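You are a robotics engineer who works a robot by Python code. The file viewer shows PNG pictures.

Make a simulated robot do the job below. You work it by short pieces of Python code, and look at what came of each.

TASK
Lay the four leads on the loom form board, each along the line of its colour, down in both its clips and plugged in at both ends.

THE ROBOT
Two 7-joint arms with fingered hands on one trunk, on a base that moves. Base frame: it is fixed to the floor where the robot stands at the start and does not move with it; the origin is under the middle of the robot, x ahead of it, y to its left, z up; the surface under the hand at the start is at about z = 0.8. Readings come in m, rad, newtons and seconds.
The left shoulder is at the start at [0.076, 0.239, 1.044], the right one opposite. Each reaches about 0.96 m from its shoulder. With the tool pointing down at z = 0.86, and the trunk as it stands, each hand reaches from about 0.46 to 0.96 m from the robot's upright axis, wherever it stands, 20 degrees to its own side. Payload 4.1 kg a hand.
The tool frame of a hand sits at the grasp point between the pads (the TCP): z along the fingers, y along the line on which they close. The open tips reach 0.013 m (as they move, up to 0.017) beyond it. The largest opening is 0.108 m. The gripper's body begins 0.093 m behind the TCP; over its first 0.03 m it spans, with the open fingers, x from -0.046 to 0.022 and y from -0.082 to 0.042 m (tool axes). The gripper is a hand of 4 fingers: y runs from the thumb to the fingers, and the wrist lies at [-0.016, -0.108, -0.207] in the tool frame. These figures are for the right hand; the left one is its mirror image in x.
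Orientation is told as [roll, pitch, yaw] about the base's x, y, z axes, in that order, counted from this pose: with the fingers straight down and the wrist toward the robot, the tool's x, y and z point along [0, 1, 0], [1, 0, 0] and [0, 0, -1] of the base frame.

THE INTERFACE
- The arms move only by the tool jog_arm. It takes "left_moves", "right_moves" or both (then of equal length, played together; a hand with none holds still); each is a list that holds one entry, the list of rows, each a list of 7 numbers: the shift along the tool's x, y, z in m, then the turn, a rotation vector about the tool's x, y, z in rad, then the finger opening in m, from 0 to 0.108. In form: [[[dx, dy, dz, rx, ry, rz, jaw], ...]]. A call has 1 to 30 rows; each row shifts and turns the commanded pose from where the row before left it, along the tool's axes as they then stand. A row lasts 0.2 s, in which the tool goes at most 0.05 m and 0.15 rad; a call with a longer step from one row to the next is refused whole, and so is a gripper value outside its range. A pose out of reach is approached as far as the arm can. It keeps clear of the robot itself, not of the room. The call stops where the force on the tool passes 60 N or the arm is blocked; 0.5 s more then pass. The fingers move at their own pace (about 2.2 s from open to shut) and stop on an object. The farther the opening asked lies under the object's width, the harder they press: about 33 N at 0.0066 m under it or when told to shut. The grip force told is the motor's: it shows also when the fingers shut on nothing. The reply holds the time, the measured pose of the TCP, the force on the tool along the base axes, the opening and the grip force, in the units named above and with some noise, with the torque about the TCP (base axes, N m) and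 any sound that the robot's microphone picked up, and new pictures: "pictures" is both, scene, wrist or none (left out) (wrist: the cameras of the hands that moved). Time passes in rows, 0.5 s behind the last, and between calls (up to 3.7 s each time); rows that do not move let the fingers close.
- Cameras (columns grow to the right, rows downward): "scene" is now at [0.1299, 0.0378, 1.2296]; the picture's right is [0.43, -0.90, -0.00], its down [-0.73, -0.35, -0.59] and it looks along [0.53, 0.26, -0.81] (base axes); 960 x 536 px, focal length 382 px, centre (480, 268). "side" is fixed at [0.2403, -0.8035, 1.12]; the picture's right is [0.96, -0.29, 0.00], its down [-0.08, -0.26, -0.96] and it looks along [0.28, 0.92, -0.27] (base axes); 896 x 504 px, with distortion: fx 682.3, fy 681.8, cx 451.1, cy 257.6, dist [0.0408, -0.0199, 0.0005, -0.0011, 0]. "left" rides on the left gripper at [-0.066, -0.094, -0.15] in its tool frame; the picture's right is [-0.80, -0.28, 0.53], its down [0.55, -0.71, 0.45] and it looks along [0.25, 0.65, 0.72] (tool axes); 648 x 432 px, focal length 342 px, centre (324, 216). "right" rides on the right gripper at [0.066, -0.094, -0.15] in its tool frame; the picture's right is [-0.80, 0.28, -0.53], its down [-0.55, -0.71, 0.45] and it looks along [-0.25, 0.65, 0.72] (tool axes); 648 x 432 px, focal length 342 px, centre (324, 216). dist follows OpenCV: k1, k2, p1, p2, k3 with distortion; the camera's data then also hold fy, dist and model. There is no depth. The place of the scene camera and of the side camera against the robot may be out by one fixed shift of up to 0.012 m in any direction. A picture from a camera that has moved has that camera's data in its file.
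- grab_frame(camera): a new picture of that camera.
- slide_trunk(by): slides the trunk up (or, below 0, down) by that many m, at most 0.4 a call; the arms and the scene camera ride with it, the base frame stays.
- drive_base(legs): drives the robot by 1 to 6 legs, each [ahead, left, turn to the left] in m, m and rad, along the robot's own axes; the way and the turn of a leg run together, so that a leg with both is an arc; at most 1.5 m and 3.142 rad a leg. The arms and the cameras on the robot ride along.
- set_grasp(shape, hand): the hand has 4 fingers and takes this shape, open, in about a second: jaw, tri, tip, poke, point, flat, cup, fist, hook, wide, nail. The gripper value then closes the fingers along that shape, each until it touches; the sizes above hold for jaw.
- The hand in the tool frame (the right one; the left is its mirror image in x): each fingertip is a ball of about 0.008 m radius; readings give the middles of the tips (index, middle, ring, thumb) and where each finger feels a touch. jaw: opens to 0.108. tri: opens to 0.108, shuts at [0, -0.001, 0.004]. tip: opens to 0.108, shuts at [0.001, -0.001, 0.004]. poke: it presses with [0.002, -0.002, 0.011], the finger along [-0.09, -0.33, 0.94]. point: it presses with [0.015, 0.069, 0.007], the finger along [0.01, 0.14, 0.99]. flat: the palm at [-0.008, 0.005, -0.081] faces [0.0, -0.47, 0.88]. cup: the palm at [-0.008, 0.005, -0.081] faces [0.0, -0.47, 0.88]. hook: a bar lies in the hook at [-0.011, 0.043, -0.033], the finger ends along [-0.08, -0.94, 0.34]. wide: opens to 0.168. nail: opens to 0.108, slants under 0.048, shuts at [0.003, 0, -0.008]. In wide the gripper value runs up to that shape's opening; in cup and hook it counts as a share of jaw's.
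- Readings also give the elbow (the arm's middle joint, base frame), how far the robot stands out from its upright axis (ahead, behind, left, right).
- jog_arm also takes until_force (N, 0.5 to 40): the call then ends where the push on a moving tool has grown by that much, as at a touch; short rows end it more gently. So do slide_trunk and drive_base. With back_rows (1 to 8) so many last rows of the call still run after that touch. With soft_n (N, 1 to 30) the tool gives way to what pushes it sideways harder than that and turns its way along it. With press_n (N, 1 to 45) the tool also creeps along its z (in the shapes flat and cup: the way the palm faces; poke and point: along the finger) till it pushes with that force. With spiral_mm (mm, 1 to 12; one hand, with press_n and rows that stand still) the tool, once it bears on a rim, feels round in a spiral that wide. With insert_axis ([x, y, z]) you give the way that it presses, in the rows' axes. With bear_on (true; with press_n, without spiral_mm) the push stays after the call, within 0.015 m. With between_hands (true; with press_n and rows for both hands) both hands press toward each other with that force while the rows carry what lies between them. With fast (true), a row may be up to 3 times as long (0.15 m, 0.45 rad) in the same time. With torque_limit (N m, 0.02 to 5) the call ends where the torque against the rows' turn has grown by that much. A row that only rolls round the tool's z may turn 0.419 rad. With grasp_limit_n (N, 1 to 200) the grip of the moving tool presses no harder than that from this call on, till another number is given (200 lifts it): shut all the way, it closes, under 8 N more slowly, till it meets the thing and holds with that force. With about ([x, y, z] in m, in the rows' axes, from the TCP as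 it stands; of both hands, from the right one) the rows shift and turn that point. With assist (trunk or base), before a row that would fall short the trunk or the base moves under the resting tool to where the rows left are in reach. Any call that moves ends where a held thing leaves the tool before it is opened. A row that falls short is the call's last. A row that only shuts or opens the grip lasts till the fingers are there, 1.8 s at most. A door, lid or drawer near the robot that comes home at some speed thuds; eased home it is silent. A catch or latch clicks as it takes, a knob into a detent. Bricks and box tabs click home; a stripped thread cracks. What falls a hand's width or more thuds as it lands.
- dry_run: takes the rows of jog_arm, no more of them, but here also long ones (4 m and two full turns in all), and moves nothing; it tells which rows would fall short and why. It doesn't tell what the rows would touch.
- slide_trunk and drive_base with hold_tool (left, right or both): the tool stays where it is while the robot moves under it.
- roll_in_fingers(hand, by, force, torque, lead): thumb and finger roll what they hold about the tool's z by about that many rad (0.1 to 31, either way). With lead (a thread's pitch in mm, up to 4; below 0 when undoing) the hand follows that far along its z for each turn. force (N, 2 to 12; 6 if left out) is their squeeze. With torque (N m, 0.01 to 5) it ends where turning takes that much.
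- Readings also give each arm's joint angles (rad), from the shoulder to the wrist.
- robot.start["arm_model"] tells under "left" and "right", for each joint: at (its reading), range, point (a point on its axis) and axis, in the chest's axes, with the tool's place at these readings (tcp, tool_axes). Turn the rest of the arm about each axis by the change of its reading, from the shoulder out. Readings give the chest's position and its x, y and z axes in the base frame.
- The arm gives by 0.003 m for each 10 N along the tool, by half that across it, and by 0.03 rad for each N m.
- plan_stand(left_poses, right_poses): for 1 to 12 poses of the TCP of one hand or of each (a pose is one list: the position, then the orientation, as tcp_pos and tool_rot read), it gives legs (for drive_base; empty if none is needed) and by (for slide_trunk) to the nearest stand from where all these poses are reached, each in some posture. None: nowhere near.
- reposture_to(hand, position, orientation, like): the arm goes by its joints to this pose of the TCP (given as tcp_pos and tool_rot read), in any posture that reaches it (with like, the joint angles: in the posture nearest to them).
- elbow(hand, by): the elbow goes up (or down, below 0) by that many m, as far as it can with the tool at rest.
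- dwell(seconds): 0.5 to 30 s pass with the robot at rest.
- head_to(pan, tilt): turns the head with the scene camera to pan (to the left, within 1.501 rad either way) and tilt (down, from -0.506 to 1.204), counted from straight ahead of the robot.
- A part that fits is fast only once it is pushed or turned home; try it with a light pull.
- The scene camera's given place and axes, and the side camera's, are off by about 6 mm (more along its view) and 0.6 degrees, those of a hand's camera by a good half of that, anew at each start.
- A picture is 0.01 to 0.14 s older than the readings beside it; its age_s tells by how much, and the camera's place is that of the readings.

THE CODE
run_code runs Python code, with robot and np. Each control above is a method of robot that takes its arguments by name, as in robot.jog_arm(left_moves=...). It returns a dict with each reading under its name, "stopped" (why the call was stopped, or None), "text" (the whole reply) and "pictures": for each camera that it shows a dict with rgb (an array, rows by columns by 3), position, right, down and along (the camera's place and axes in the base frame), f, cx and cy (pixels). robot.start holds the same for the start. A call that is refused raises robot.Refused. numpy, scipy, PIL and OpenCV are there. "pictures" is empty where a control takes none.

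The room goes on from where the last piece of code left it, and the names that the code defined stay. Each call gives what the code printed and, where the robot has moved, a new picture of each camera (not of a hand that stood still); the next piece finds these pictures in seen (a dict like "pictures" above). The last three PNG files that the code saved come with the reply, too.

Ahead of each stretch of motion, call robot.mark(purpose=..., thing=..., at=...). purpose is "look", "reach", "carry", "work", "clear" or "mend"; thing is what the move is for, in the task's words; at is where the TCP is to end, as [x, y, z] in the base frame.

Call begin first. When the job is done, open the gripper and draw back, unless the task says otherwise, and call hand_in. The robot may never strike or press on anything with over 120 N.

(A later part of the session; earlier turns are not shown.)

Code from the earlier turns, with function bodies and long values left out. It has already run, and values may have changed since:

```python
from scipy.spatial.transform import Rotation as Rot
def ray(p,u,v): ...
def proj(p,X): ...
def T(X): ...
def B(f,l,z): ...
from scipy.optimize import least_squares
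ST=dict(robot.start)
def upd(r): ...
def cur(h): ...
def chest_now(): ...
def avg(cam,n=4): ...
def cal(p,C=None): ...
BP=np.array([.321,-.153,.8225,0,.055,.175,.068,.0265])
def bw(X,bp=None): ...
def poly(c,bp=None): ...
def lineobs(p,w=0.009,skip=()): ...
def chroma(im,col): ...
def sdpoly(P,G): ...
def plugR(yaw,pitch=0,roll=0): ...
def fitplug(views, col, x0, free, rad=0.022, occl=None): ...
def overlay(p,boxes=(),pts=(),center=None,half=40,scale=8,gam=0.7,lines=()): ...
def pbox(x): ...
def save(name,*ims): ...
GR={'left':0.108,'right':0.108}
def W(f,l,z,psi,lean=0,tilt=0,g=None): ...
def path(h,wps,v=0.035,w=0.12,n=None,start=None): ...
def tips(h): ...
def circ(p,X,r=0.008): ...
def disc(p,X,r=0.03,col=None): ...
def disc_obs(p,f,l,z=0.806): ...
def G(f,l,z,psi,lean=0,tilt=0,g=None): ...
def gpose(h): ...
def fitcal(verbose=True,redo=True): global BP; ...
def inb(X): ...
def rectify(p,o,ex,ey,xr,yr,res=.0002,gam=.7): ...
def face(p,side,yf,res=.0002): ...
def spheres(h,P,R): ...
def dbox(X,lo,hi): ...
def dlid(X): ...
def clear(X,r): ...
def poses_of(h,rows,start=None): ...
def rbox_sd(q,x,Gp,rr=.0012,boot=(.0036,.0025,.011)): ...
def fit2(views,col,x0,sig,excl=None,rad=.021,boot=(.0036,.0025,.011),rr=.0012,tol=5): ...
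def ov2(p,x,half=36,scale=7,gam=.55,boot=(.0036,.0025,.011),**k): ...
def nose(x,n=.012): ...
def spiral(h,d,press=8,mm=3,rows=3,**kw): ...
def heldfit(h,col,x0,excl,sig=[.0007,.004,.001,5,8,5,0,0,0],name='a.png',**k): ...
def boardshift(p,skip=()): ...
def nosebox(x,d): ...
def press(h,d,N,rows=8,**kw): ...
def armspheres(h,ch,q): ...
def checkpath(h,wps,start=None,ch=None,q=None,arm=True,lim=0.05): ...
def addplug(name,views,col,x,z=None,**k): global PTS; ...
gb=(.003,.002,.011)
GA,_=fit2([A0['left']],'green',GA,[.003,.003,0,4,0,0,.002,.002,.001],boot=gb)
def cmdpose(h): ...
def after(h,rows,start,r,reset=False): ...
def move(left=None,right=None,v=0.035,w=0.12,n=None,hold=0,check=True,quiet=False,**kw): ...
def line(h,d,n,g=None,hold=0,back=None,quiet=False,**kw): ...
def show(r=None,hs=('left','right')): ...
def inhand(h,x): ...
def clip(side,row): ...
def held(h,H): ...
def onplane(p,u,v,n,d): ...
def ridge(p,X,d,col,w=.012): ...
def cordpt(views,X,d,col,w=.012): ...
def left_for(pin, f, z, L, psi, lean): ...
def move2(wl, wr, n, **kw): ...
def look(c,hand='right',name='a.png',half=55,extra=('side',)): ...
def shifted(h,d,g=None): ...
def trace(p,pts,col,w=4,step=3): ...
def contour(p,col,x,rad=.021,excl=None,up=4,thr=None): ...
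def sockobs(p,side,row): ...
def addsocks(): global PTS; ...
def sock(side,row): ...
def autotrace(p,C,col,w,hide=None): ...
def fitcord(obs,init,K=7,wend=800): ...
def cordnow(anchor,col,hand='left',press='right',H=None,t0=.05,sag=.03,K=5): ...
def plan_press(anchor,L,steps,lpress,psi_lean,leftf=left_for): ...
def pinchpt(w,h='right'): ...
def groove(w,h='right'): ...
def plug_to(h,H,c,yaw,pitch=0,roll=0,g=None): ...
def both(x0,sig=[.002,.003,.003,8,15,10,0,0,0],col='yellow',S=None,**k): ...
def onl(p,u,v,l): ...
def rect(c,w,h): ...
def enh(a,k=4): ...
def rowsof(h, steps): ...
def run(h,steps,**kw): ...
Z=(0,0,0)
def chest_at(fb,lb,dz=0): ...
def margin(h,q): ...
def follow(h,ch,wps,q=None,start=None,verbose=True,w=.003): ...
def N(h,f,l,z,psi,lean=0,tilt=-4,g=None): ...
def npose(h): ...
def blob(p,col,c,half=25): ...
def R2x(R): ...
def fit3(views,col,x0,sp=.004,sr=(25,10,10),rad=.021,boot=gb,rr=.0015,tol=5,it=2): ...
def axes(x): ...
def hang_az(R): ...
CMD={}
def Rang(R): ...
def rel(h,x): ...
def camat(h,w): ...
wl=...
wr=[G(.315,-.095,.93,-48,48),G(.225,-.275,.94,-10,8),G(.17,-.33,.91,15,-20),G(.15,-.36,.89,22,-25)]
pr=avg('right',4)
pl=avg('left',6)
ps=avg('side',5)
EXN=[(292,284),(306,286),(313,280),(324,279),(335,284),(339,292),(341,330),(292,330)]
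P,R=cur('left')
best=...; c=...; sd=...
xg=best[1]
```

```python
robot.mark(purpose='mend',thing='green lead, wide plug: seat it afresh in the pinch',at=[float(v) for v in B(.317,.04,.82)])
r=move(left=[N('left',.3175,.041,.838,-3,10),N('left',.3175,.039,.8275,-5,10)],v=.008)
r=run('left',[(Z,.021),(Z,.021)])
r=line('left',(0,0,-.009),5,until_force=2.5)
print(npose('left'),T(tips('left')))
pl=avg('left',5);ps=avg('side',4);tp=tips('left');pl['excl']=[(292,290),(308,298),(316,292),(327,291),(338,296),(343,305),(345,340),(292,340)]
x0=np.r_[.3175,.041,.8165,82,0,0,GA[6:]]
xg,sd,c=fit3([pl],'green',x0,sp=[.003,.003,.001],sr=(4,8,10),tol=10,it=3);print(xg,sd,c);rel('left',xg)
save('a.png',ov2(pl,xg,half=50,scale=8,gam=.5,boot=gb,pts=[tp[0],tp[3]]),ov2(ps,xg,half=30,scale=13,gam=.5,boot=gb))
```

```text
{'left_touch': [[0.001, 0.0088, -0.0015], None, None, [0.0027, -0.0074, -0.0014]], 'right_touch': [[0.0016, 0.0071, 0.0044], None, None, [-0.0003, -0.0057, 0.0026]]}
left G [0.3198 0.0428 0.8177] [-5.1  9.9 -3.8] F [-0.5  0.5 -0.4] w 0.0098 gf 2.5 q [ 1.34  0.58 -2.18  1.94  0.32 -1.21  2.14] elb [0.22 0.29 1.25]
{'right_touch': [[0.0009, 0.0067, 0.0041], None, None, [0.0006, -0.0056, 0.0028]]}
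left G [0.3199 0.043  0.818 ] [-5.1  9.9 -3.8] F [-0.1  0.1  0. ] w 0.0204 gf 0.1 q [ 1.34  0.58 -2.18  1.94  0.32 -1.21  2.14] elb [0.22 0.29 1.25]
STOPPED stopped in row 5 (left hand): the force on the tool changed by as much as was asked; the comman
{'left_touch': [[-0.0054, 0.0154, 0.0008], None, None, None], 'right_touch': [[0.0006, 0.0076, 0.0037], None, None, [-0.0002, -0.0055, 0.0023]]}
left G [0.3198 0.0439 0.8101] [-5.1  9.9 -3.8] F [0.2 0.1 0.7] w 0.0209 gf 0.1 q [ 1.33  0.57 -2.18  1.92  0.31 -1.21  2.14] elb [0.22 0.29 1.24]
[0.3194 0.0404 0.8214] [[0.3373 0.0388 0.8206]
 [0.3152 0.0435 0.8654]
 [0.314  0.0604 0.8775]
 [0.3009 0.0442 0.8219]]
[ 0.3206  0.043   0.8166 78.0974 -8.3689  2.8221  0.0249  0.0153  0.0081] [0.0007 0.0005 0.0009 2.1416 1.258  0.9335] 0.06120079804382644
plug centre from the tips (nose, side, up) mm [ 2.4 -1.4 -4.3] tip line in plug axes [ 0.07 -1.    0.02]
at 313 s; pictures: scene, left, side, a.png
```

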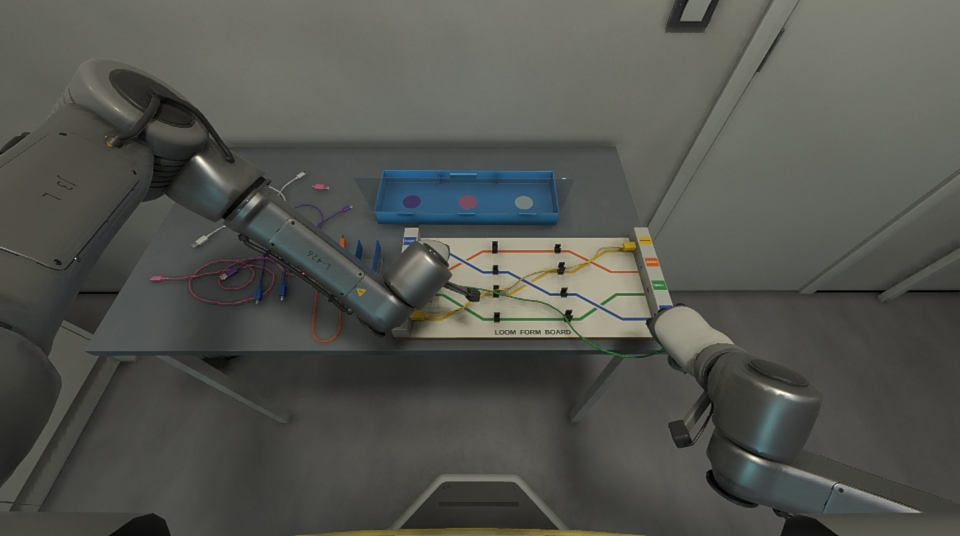

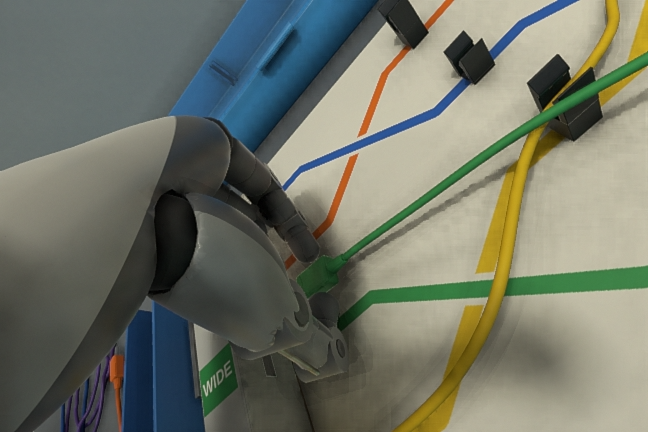

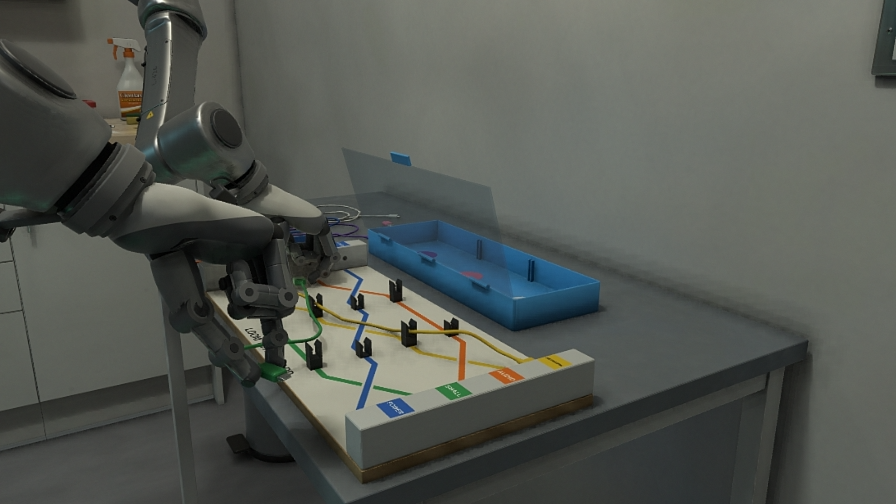

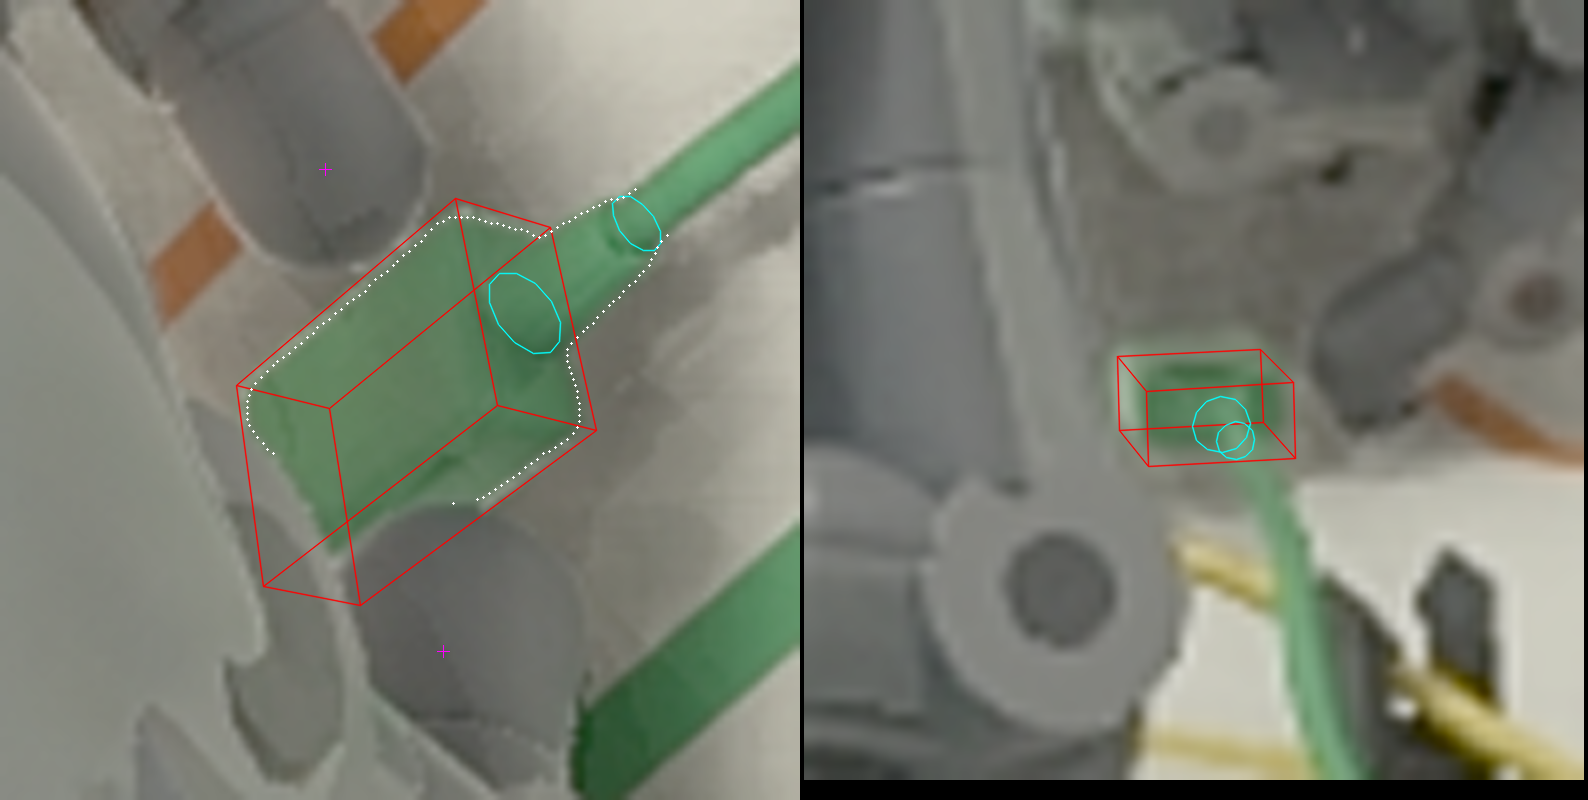

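```python
CMD['left']=None;p0=npose('left')
r=move(left=[N('left',p0[0]+.001,p0[1]-.001,p0[2],-9,10,-3.5)],n=2,quiet=True)
P,R=cur('left');ax=[float(v) for v in R.T@np.array([0,0,-1.])]
r=upd(robot.jog_arm(left_moves=[[[0.]*6+[0.021]]*2+[[0.]*6+[0.0]]*3],press_n=5,insert_axis=ax,grasp_limit_n=6));GR['left']=0.;CMD['left']=None;show(r,('left',))
print(npose('left'),T(tips('left')),ST['left_fingertips'])
pl=avg('left',5);ps=avg('side',4);tp=tips('left');pl['excl']=[(292,284),(306,289),(313,282),(324,281),(335,286),(339,294),(341,330),(292,330)]
xg,sd,c=fit3([pl],'green',xg,sp=[.002,.003,.001],sr=(4,8,8),tol=8,it=3);print(xg,sd,c);rel('left',xg)
save('a.png',ov2(pl,xg,half=50,scale=8,gam=.5,boot=gb,pts=[tp[0],tp[3]]),ov2(ps,xg,half=30,scale=13,gam=.5,boot=gb))
```

```text
{'left_touch': [[-0.0042, 0.0093, -0.0038], None, None, [-0.0019, -0.0066, -0.0092]], 'right_touch': [[0.0009, 0.0071, 0.0038], None, None, [0.0005, -0.0064, 0.0033]]}
left G [0.3204 0.0427 0.8097] [-8.8 10.2 -3.8] F [1.3 0.4 4.4] w 0.0136 gf 5.7 q [ 1.33  0.58 -2.19  1.92  0.27 -1.17  2.1 ] elb [0.22 0.3  1.25]
[0.3198 0.0392 0.821 ] [[0.3347 0.036  0.821 ]
 [0.316  0.0421 0.8696]
 [0.3153 0.0587 0.8799]
 [0.3068 0.0419 0.8226]] [[-0.0022, 0.0152, -0.0079], [0.0093, -0.0042, -0.0552], [0.0272, -0.0076, -0.0625], [-0.0007, -0.0133, -0.0093]]
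[ 0.3222  0.0405  0.8169 79.4387 -9.5723  3.2547  0.0249  0.0153  0.0081] [0.0008 0.0005 0.0009 2.1128 2.1319 1.9238] 0.06403290002271114
plug centre from the tips (nose, side, up) mm [ 2.6 -1.4 -4.5] tip line in plug axes [-0.01 -1.   -0.  ]
at 315 s; pictures: scene, left, side, a.png
```

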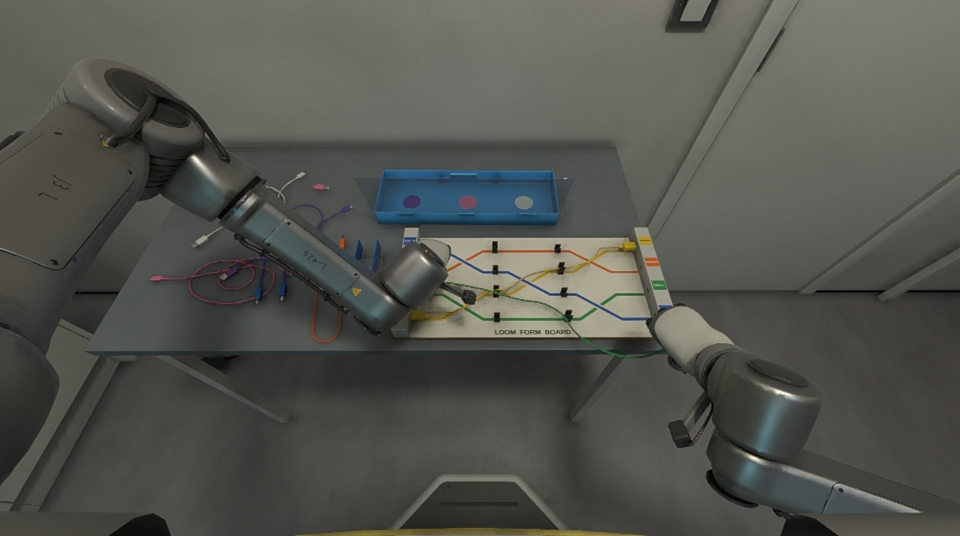

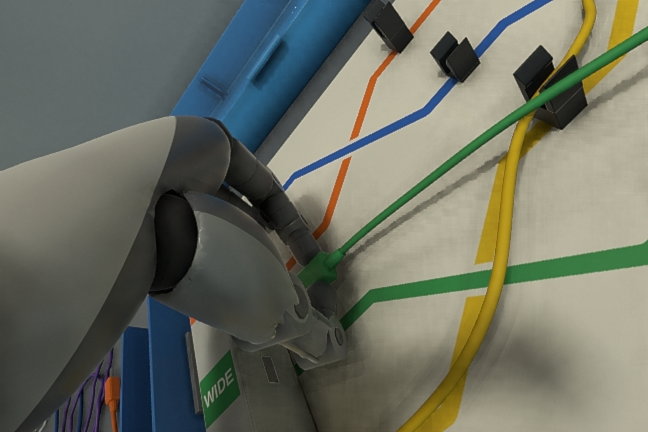

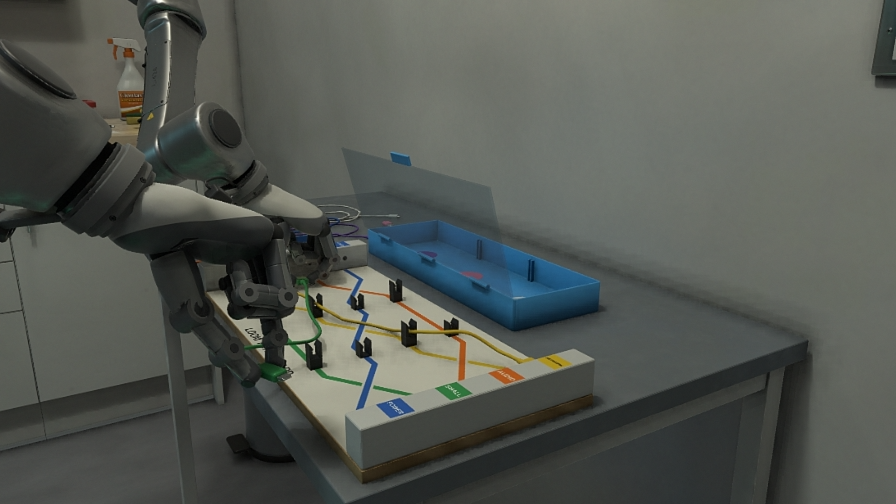

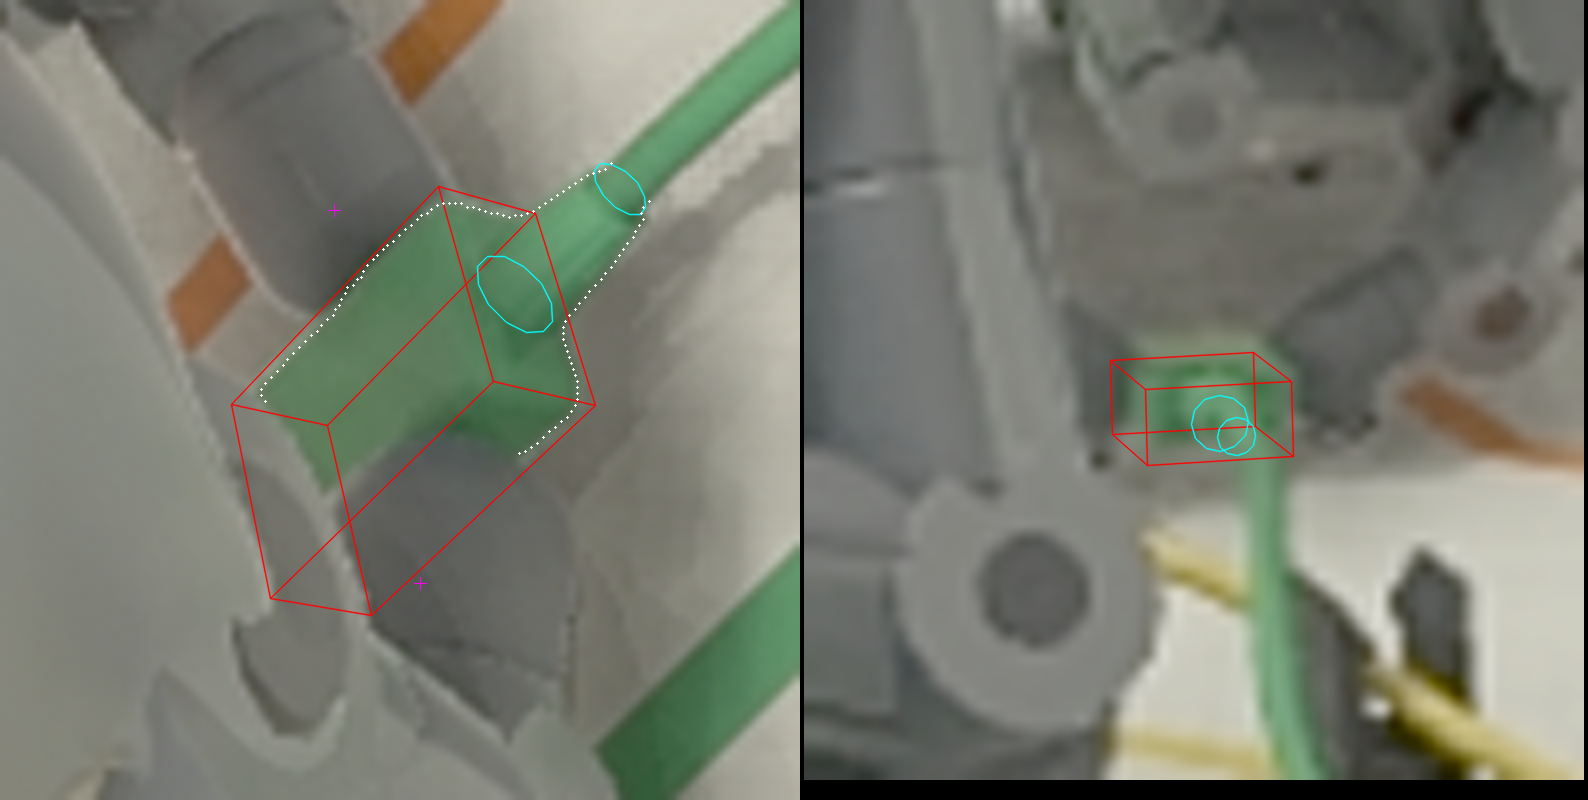

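```python
x0=xg.copy();x0[2]=.8184
xg,sd,c=fit3([pl],'green',x0,sp=[.002,.003,.0001],sr=(3,4,5),tol=8,it=2);print(xg,c);rel('left',xg);HL=inhand('left',xg)
S=sock(1,1);print(S)
save('c.png',enh(overlay(pl,center=B(*S),half=25,scale=14,gam=1,lines=[rect(S,.013,.0055)]),3),enh(overlay(pl,center=B(*S),half=25,scale=14,gam=1),3))
PLS=pl
robot.mark(purpose='carry',thing='green lead, wide plug to the left socket',at=[float(v) for v in B(S[0],.05,S[2])])
wl=[plug_to('left',HL,(.315,.040,.829),82,-5),plug_to('left',HL,(S[0],.048,S[2]),90,0)]
print(Rang(wl[-1][1]))
r=move(left=wl,right=[G(.115,-.365,.85,24,-25)],v=.012,w=.06,hold=2)
pl=avg('left',5);ps=avg('side',5);pl['excl']=EXN
x0=np.r_[held('left',HL)[0],R2x(cur('left')[1]@HL[1]),GA[6:]];print(x0[:6])
xg,sd,c=fit3([pl,ps],'green',x0,sp=[.002,.002,.002],sr=(3,6,4),tol=5,it=2);print(xg,sd,c,nose(xg));rel('left',xg)
save('a.png',ov2(pl,xg,half=50,scale=8,gam=.5,boot=gb,pts=[B(*S)]),ov2(ps,xg,half=30,scale=13,gam=.5,boot=gb,pts=[B(*S)]))
```

```text
[ 0.3208  0.0397  0.8184 79.5838 -9.5122  3.9767  0.0249  0.0153  0.0081] 0.06085627985270365
plug centre from the tips (nose, side, up) mm [ 1.4 -0.1 -3.2] tip line in plug axes [-0.02 -1.    0.01]
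[0.2944 0.0787 0.8301]
[ 2.3 19.6  0.5]
{'left_touch': [[-0.0021, 0.0082, -0.0083], None, None, [-0.0022, -0.0066, -0.0091]], 'right_touch': [[0.0015, 0.0068, 0.0039], None, None, [-0.0003, -0.0061, 0.0038]]}
left G [0.2951 0.0525 0.8218] [ 2.3 19.6  0.8] F [-0.  -0.2  0.1] w 0.0138 gf 3.3 q [ 1.32  0.48 -2.17  1.98  0.43 -1.54  2.18] elb [0.22 0.26 1.23]
right G [ 0.113  -0.3659  0.8489] [ 23.7 -24.7  -0. ] F [-0.2 -0.1 -0.4] w 0.0092 gf 6.0 q [-0.25  1.09 -0.94  2.37 -0.52 -1.08  0.87] elb [-0.22 -0.62  1.11]
[ 0.2954  0.0483  0.83   90.0416  0.0108 -0.2808]
[ 0.2956  0.0487  0.8297 91.798  -0.8524  0.2473  0.0249  0.0153  0.0081] [0.0006 0.0006 0.0006 1.8012 1.5693 1.5796] 0.07175308179052153 [0.2949 0.0731 0.8293]
plug centre from the tips (nose, side, up) mm [ 1.9 -0.5 -3. ] tip line in plug axes [-0.04 -1.    0.06]
at 317 s; pictures: scene, right, left, side, c.png, a.png
```

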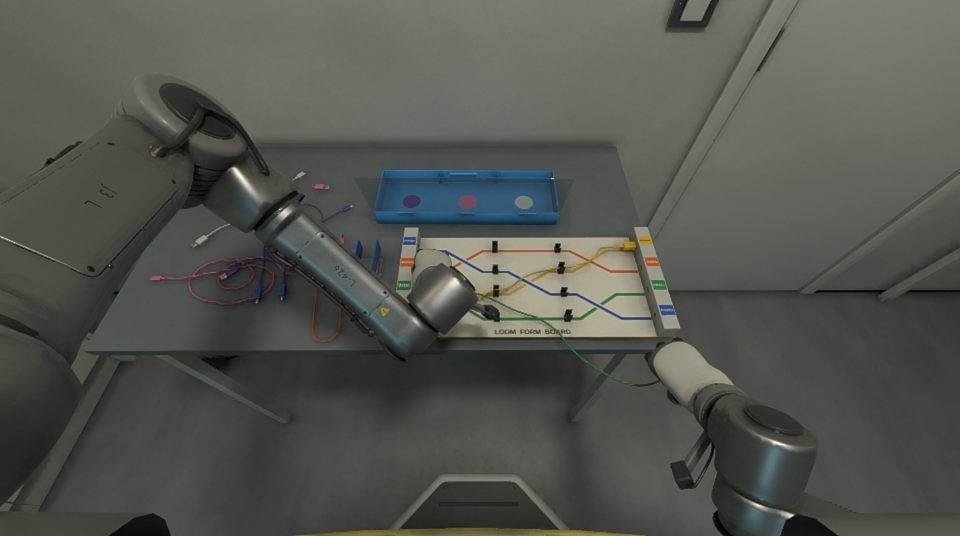

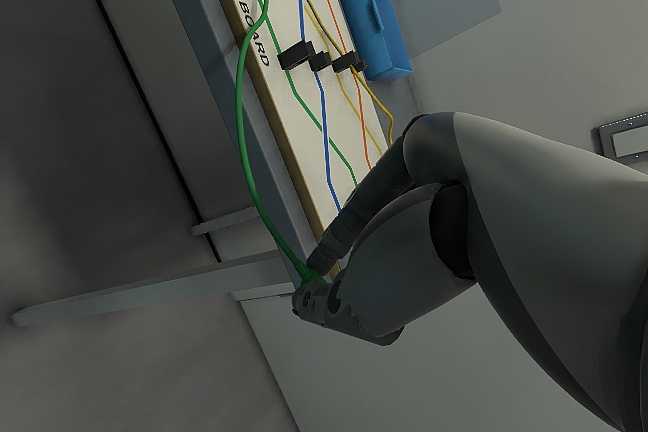

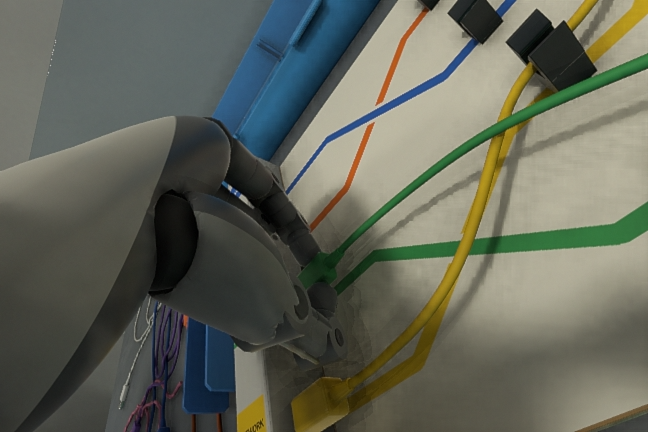

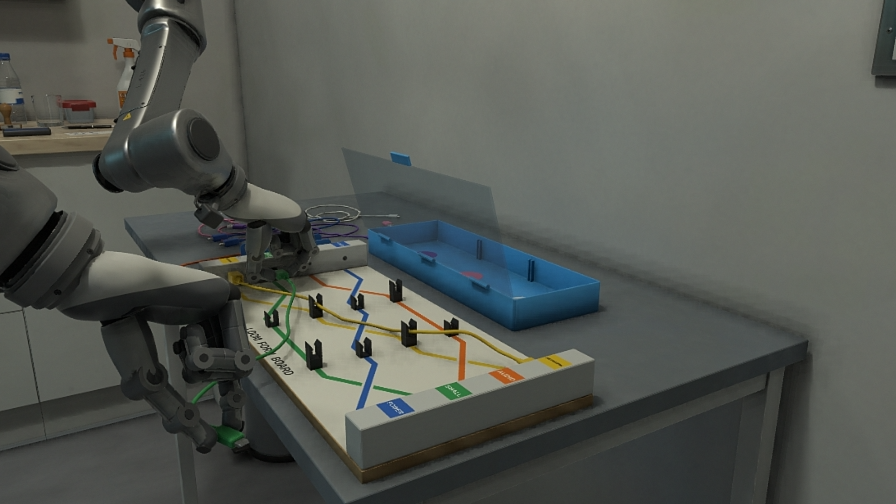

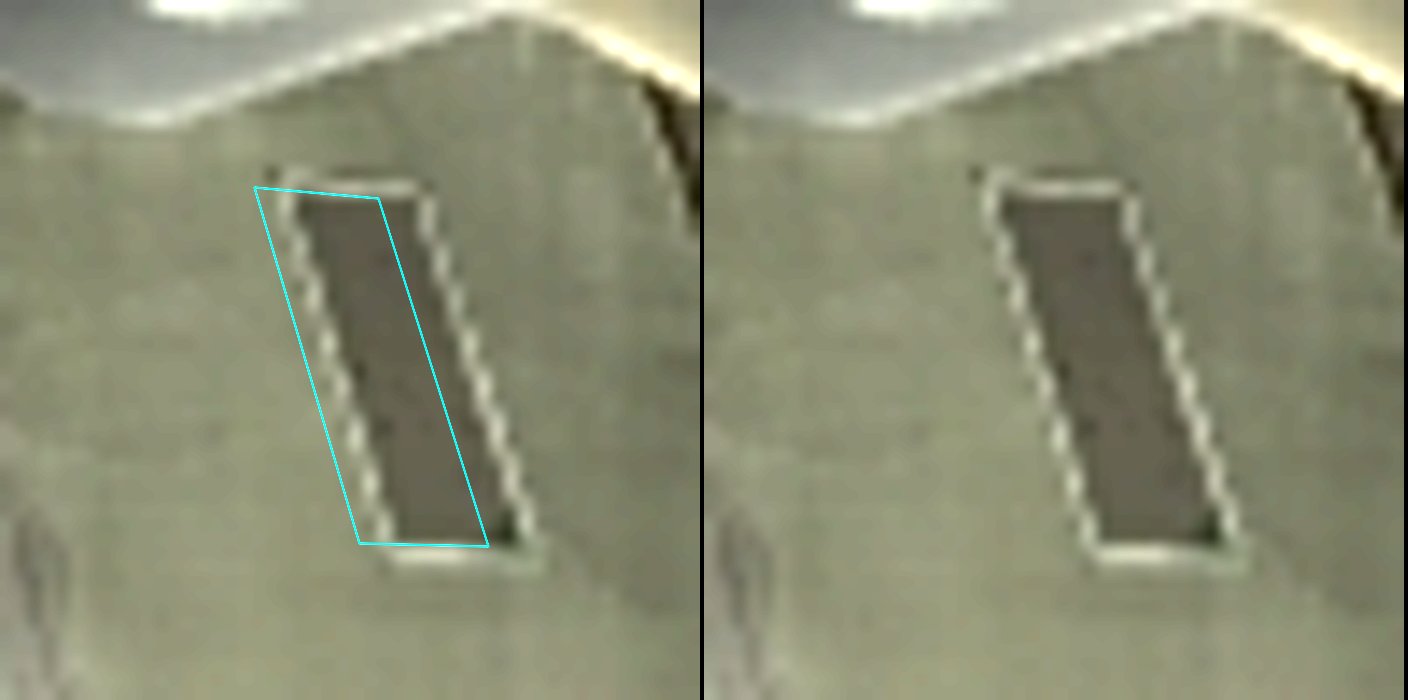

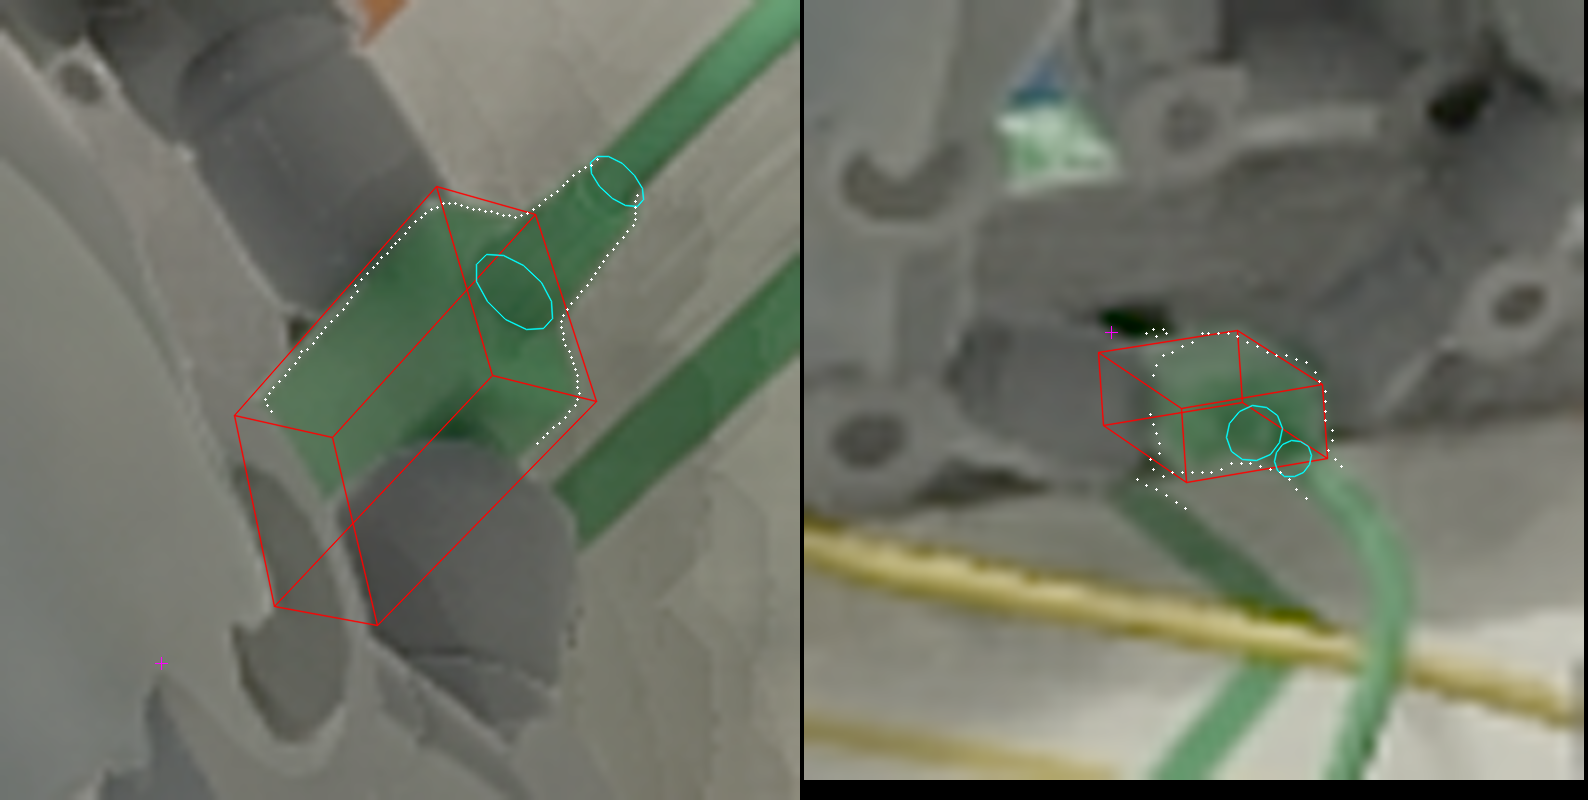

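```python
def refine(p,skip=(),verbose=True,sp=.0015,sr=.002):
    o=lineobs(p,.009,skip);q=cal(p)
    if len(o)<8: print('few lines',len(o));return p
    D=np.array([ray(q,*uv)[1] for c,i,uv,w in o]);A=[];Nn=[]
    for c,i,uv,w in o:
        pl_=bw(poly(c));d=pl_[i+1]-pl_[i];d/=np.linalg.norm(d);A.append(pl_[i]);Nn.append([-d[1],d[0],0])
    A=np.array(A);Nn=np.array(Nn);dist=np.linalg.norm(A-q['position'],axis=1)
    def f(y):
        o_=q['position']+y[:3]*sp;D_=Rot.from_rotvec(y[3:]*sr).apply(D);X=o_+D_*((BP[2]-o_[2])/D_[:,2])[:,None]
        r=((X-A)*Nn).sum(1)/(.0015*dist);return np.r_[np.sign(r)*np.sqrt(np.log1p(r*r))*.6,y]
    s=least_squares(f,np.full(6,1e-3));y=s.x;Rr=Rot.from_rotvec(y[3:]*sr)
    n=dict(p);c0=np.array(p['position']);cq=q['position']
    for k in('right','down','along'): n[k]=Rr.apply(np.array(p[k]))
    n['position']=cq+y[:3]*sp-Rr.apply(cq-c0)
    h=p['cam'];X=cur(h)[0] if h in('left','right') else B(.3,-.15,.83)
    n['shift']=T(y[:3]*sp+Rr.apply(X-cq)-(X-cq))
    if verbose: print(h,'lines',len(o),sorted(set((c,i) for c,i,_,_ in o)),'shift mm',np.round(n['shift']*1e3,1),'sd',np.round(np.sqrt(np.diag(np.linalg.inv(s.jac.T@s.jac)))[:3]*sp*1e3,1),'cost',round(s.cost/len(o),3))
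    return n
PLS2=refine(PLS);q=cal(PLS2)
uv=proj(cal(PLS),B(*S));x0,y0=int(uv[0]-25),int(uv[1]-25)
cs=np.array([onl(q,x0+(a[0]+.5)/14-.5,y0+(a[1]+.5)/14-.5,.0787) for a in[(291,193),(418,197),(523,545),(392,543)]]);print(cs,cs.mean(0))
pl2=refine(pl);pl2['excl']=EXN;ps2=refine(ps)
xg2,sd,c=fit3([pl2,ps2],'green',xg,sp=[.002,.002,.002],sr=(3,6,4),tol=4,it=2);print(xg2,sd,c,nose(xg2))
xg3,sd,c=fit3([pl2],'green',np.r_[xg[:3]+pl2['shift'],xg[3:]],sp=[.0005,.002,.002],sr=(3,6,4),tol=4,it=2);print(xg3,sd,c,nose(xg3))
```

```text
left lines 60 [('blue', 1), ('blue', 2), ('green', 1), ('orange', 1), ('orange', 2), ('yellow', 1), ('yellow', 2)] shift mm [0.1 0.1 1.8] sd [0.2 0.4 0.5] cost 0.048
[[0.3009 0.0787 0.8332]
 [0.3012 0.0787 0.8274]
 [0.2881 0.0787 0.8277]
 [0.288  0.0787 0.8334]] [0.2945 0.0787 0.8304]
left lines 62 [('blue', 0), ('blue', 1), ('blue', 2), ('green', 1), ('orange', 1), ('orange', 2)] shift mm [-0.8 -0.2  1.3] sd [0.3 0.5 0.5] cost 0.02
side lines 141 [('blue', 0), ('blue', 1), ('blue', 2), ('blue', 3), ('blue', 4), ('blue', 5), ('green', 1), ('green', 2), ('green', 3), ('green', 4), ('green', 5), ('orange', 1), ('orange', 2), ('orange', 3), ('orange', 4), ('orange', 5), ('yellow', 1), ('yellow', 5)] shift mm [ 0. -0. -0.] sd [0.9 1.1 1. ] cost 0.003
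[ 0.2963  0.0499  0.8295 91.8748 -0.5964 -0.3636  0.0249  0.0153  0.0081] [0.0005 0.0006 0.0005 1.7928 1.4989 1.5011] 0.0677385730229859 [0.2955 0.0743 0.8293]
[ 0.2948  0.0485  0.831  91.3607 -1.3875  0.3016  0.0249  0.0153  0.0081] [0.0005 0.0005 0.0005 1.8014 1.7833 1.7364] 0.037428873179014034 [0.2942 0.0729 0.8304]
at 317 s; pictures: none, as the robot has not moved
```

```python
robot.mark(purpose='work',thing='green lead, wide plug into the left socket',at=[float(v) for v in cur('left')[0]+B(0,.017,0)])
p0=npose('left')
r=run('left',[((-.0003,.002,.0005),0.)]+[((0,.002,0),0.)]*6,until_force=2.0)
print(npose('left')-p0)
def see_left(x0,sp=[.001,.003,.002],name='a.png',col='green',excl=None,boot=gb,**k):
    pl=refine(avg('left',5));ps=avg('side',5);pl['excl']=excl or EXN
    x_,sd,c=fit3([pl],col,x0,sp=sp,sr=(3,6,4),tol=6,it=3,boot=boot,**k);print(x_[:6],round(c,3),'nose',nose(x_),'front',nose(x_,0))
    save(name,ov2(pl,x_,half=50,scale=8,gam=.5,boot=boot),ov2(ps,x_,half=30,scale=13,gam=.5,boot=boot));return x_
x0=xg3.copy();x0[1]+=npose('left')[1]-p0[1];xg=see_left(x0)
```

```text
STOPPED stopped in row 7 (left hand): the force on the tool changed by as much as was asked; the comman
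{'left_touch': [[-0.0023, 0.0094, -0.0074], None, None, [-0.0019, -0.0074, -0.0093]], 'right_touch': [[0.0011, 0.0069, 0.0041], None, None, [-0.0004, -0.0061, 0.0035]]}
left G [0.2951 0.0626 0.8204] [ 2.1 19.5  0.6] F [-1.  -2.2 -0.4] w 0.0141 gf 4.0 q [ 1.31  0.5  -2.17  2.    0.41 -1.54  2.18] elb [0.22 0.26 1.23]
[ 0.      0.0101 -0.0014]
left lines 62 [('blue', 0), ('blue', 1), ('blue', 2), ('green', 1), ('orange', 1), ('orange', 2), ('yellow', 1)] shift mm [ 0.2 -0.5 -0.5] sd [0.3 0.5 0.5] cost 0.03
[ 0.2944  0.0581  0.8303 89.349   0.6793 -0.1354] 0.07 nose [0.2946 0.0825 0.8306] front [0.2945 0.0705 0.8304]
at 319 s; pictures: scene, left, side, a.png
```

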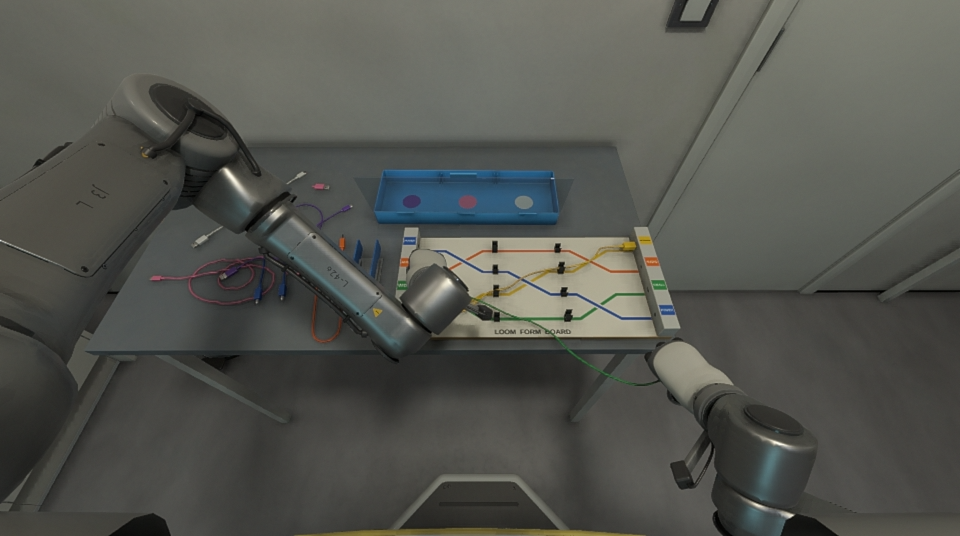

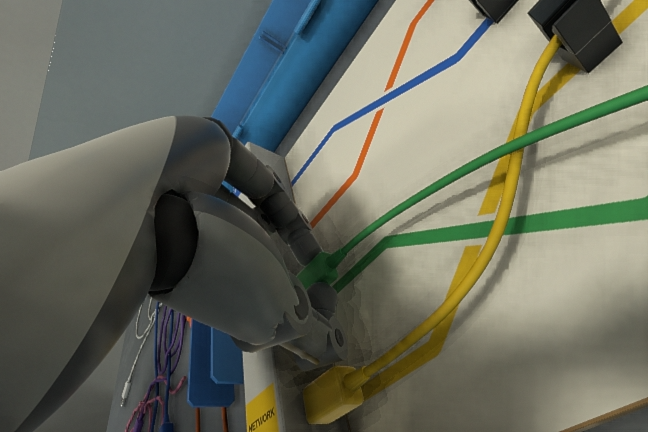

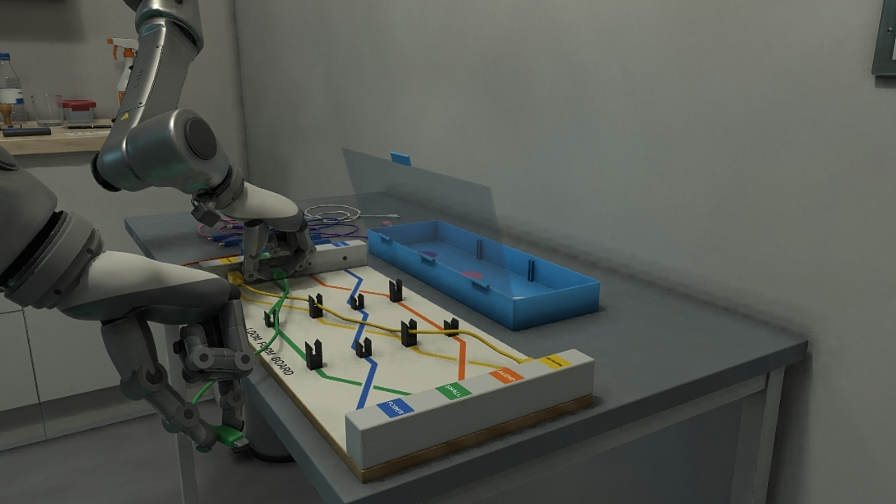

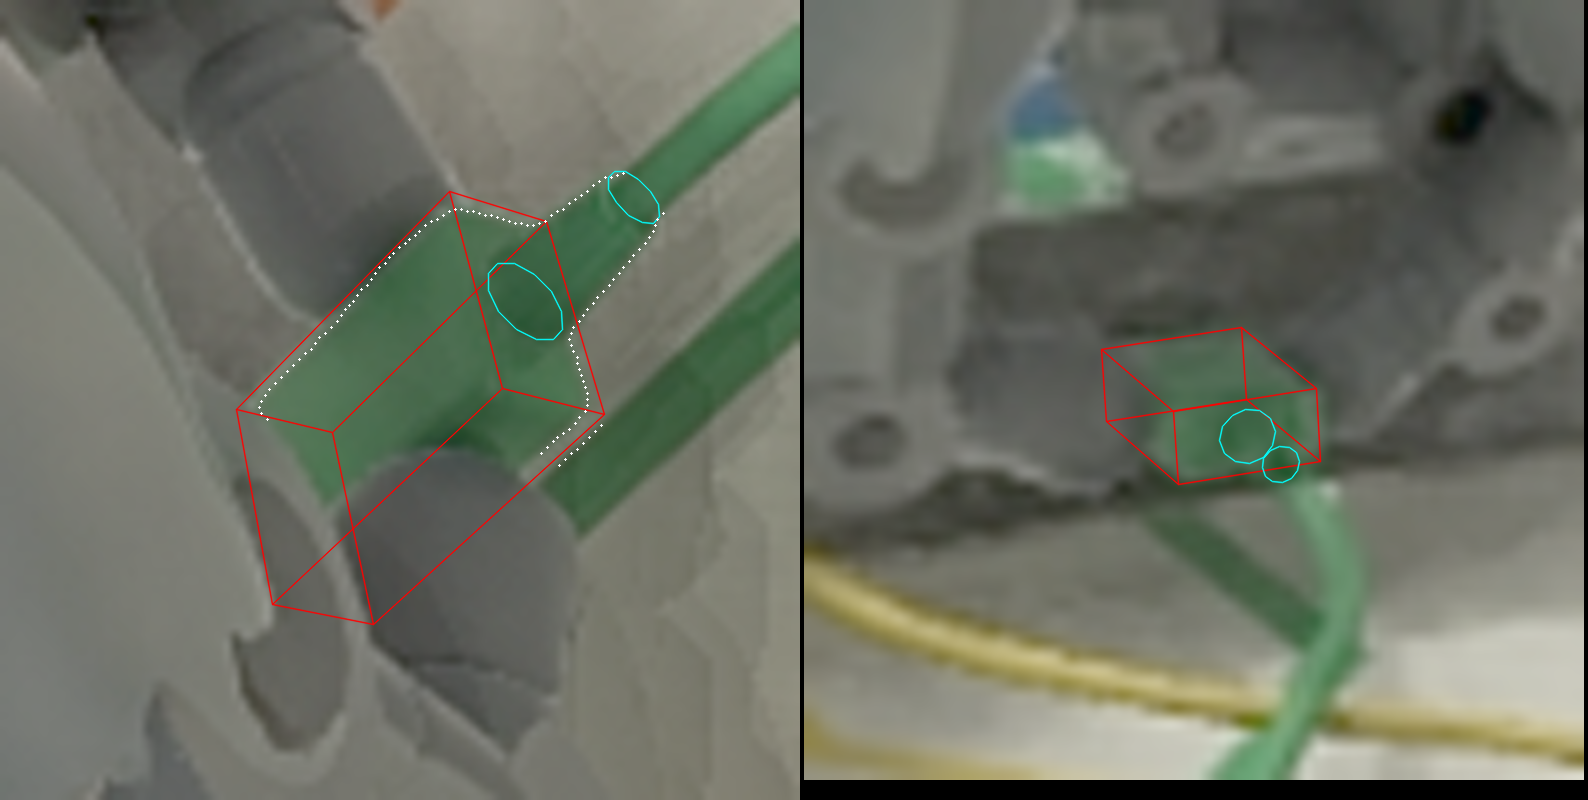

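```python
CMD['left']=None
r=run('left',[((0,0,-.001),0.),(Z,0.),(Z,0.)],grasp_limit_n=28);print(ST['left_fingertips'])
r=press('left',(0,1,0),14,8);CMD['left']=None
x0=xg.copy();x0[1]+=.006;xg=see_left(x0)
```

```text
{'left_touch': [[-0.0014, 0.0089, -0.0084], None, None, [-0.0009, -0.0069, -0.0081]], 'right_touch': [[0.0003, 0.0065, 0.0033], None, None, [-0.0002, -0.006, 0.0032]]}
left G [0.2939 0.0619 0.8202] [ 2.1 19.5  0.6] F [-0.5 -0.5  0.6] w 0.0137 gf 12.9 q [ 1.31  0.5  -2.17  1.99  0.41 -1.54  2.18] elb [0.22 0.27 1.23]
[[-0.0039, 0.014, -0.0085], [0.0104, -0.0016, -0.0633], [0.0268, -0.0041, -0.0709], [-0.0012, -0.013, -0.0086]]
{'left_touch': [[-0.001, 0.0096, -0.0058], None, None, [-0.0002, -0.006, -0.0058]], 'right_touch': [[0.0011, 0.0075, 0.0043], None, None, [0.0002, -0.0055, 0.0033]], 'heard': 'snap'}
left G [0.2924 0.0699 0.8197] [ 2.  19.5  0.6] F [-1.9 -8.8  0.5] w 0.0127 gf 27.9 q [ 1.31  0.52 -2.18  2.01  0.39 -1.53  2.18] elb [0.22 0.28 1.23]
[[-0.0032, 0.0126, -0.0079], [0.0104, -0.0016, -0.0633], [0.0268, -0.0041, -0.0709], [-0.0012, -0.013, -0.0086]]
left lines 56 [('blue', 0), ('blue', 1), ('blue', 2), ('green', 1), ('orange', 1)] shift mm [-1.  -0.3  0.8] sd [0.4 0.5 0.6] cost 0.022
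[ 0.2937  0.0655  0.8292 86.775   0.8794 -1.1288] 0.054 nose [0.2951 0.0899 0.8296] front [0.2944 0.0779 0.8294]
at 322 s; pictures: scene, left, side, a.png
```

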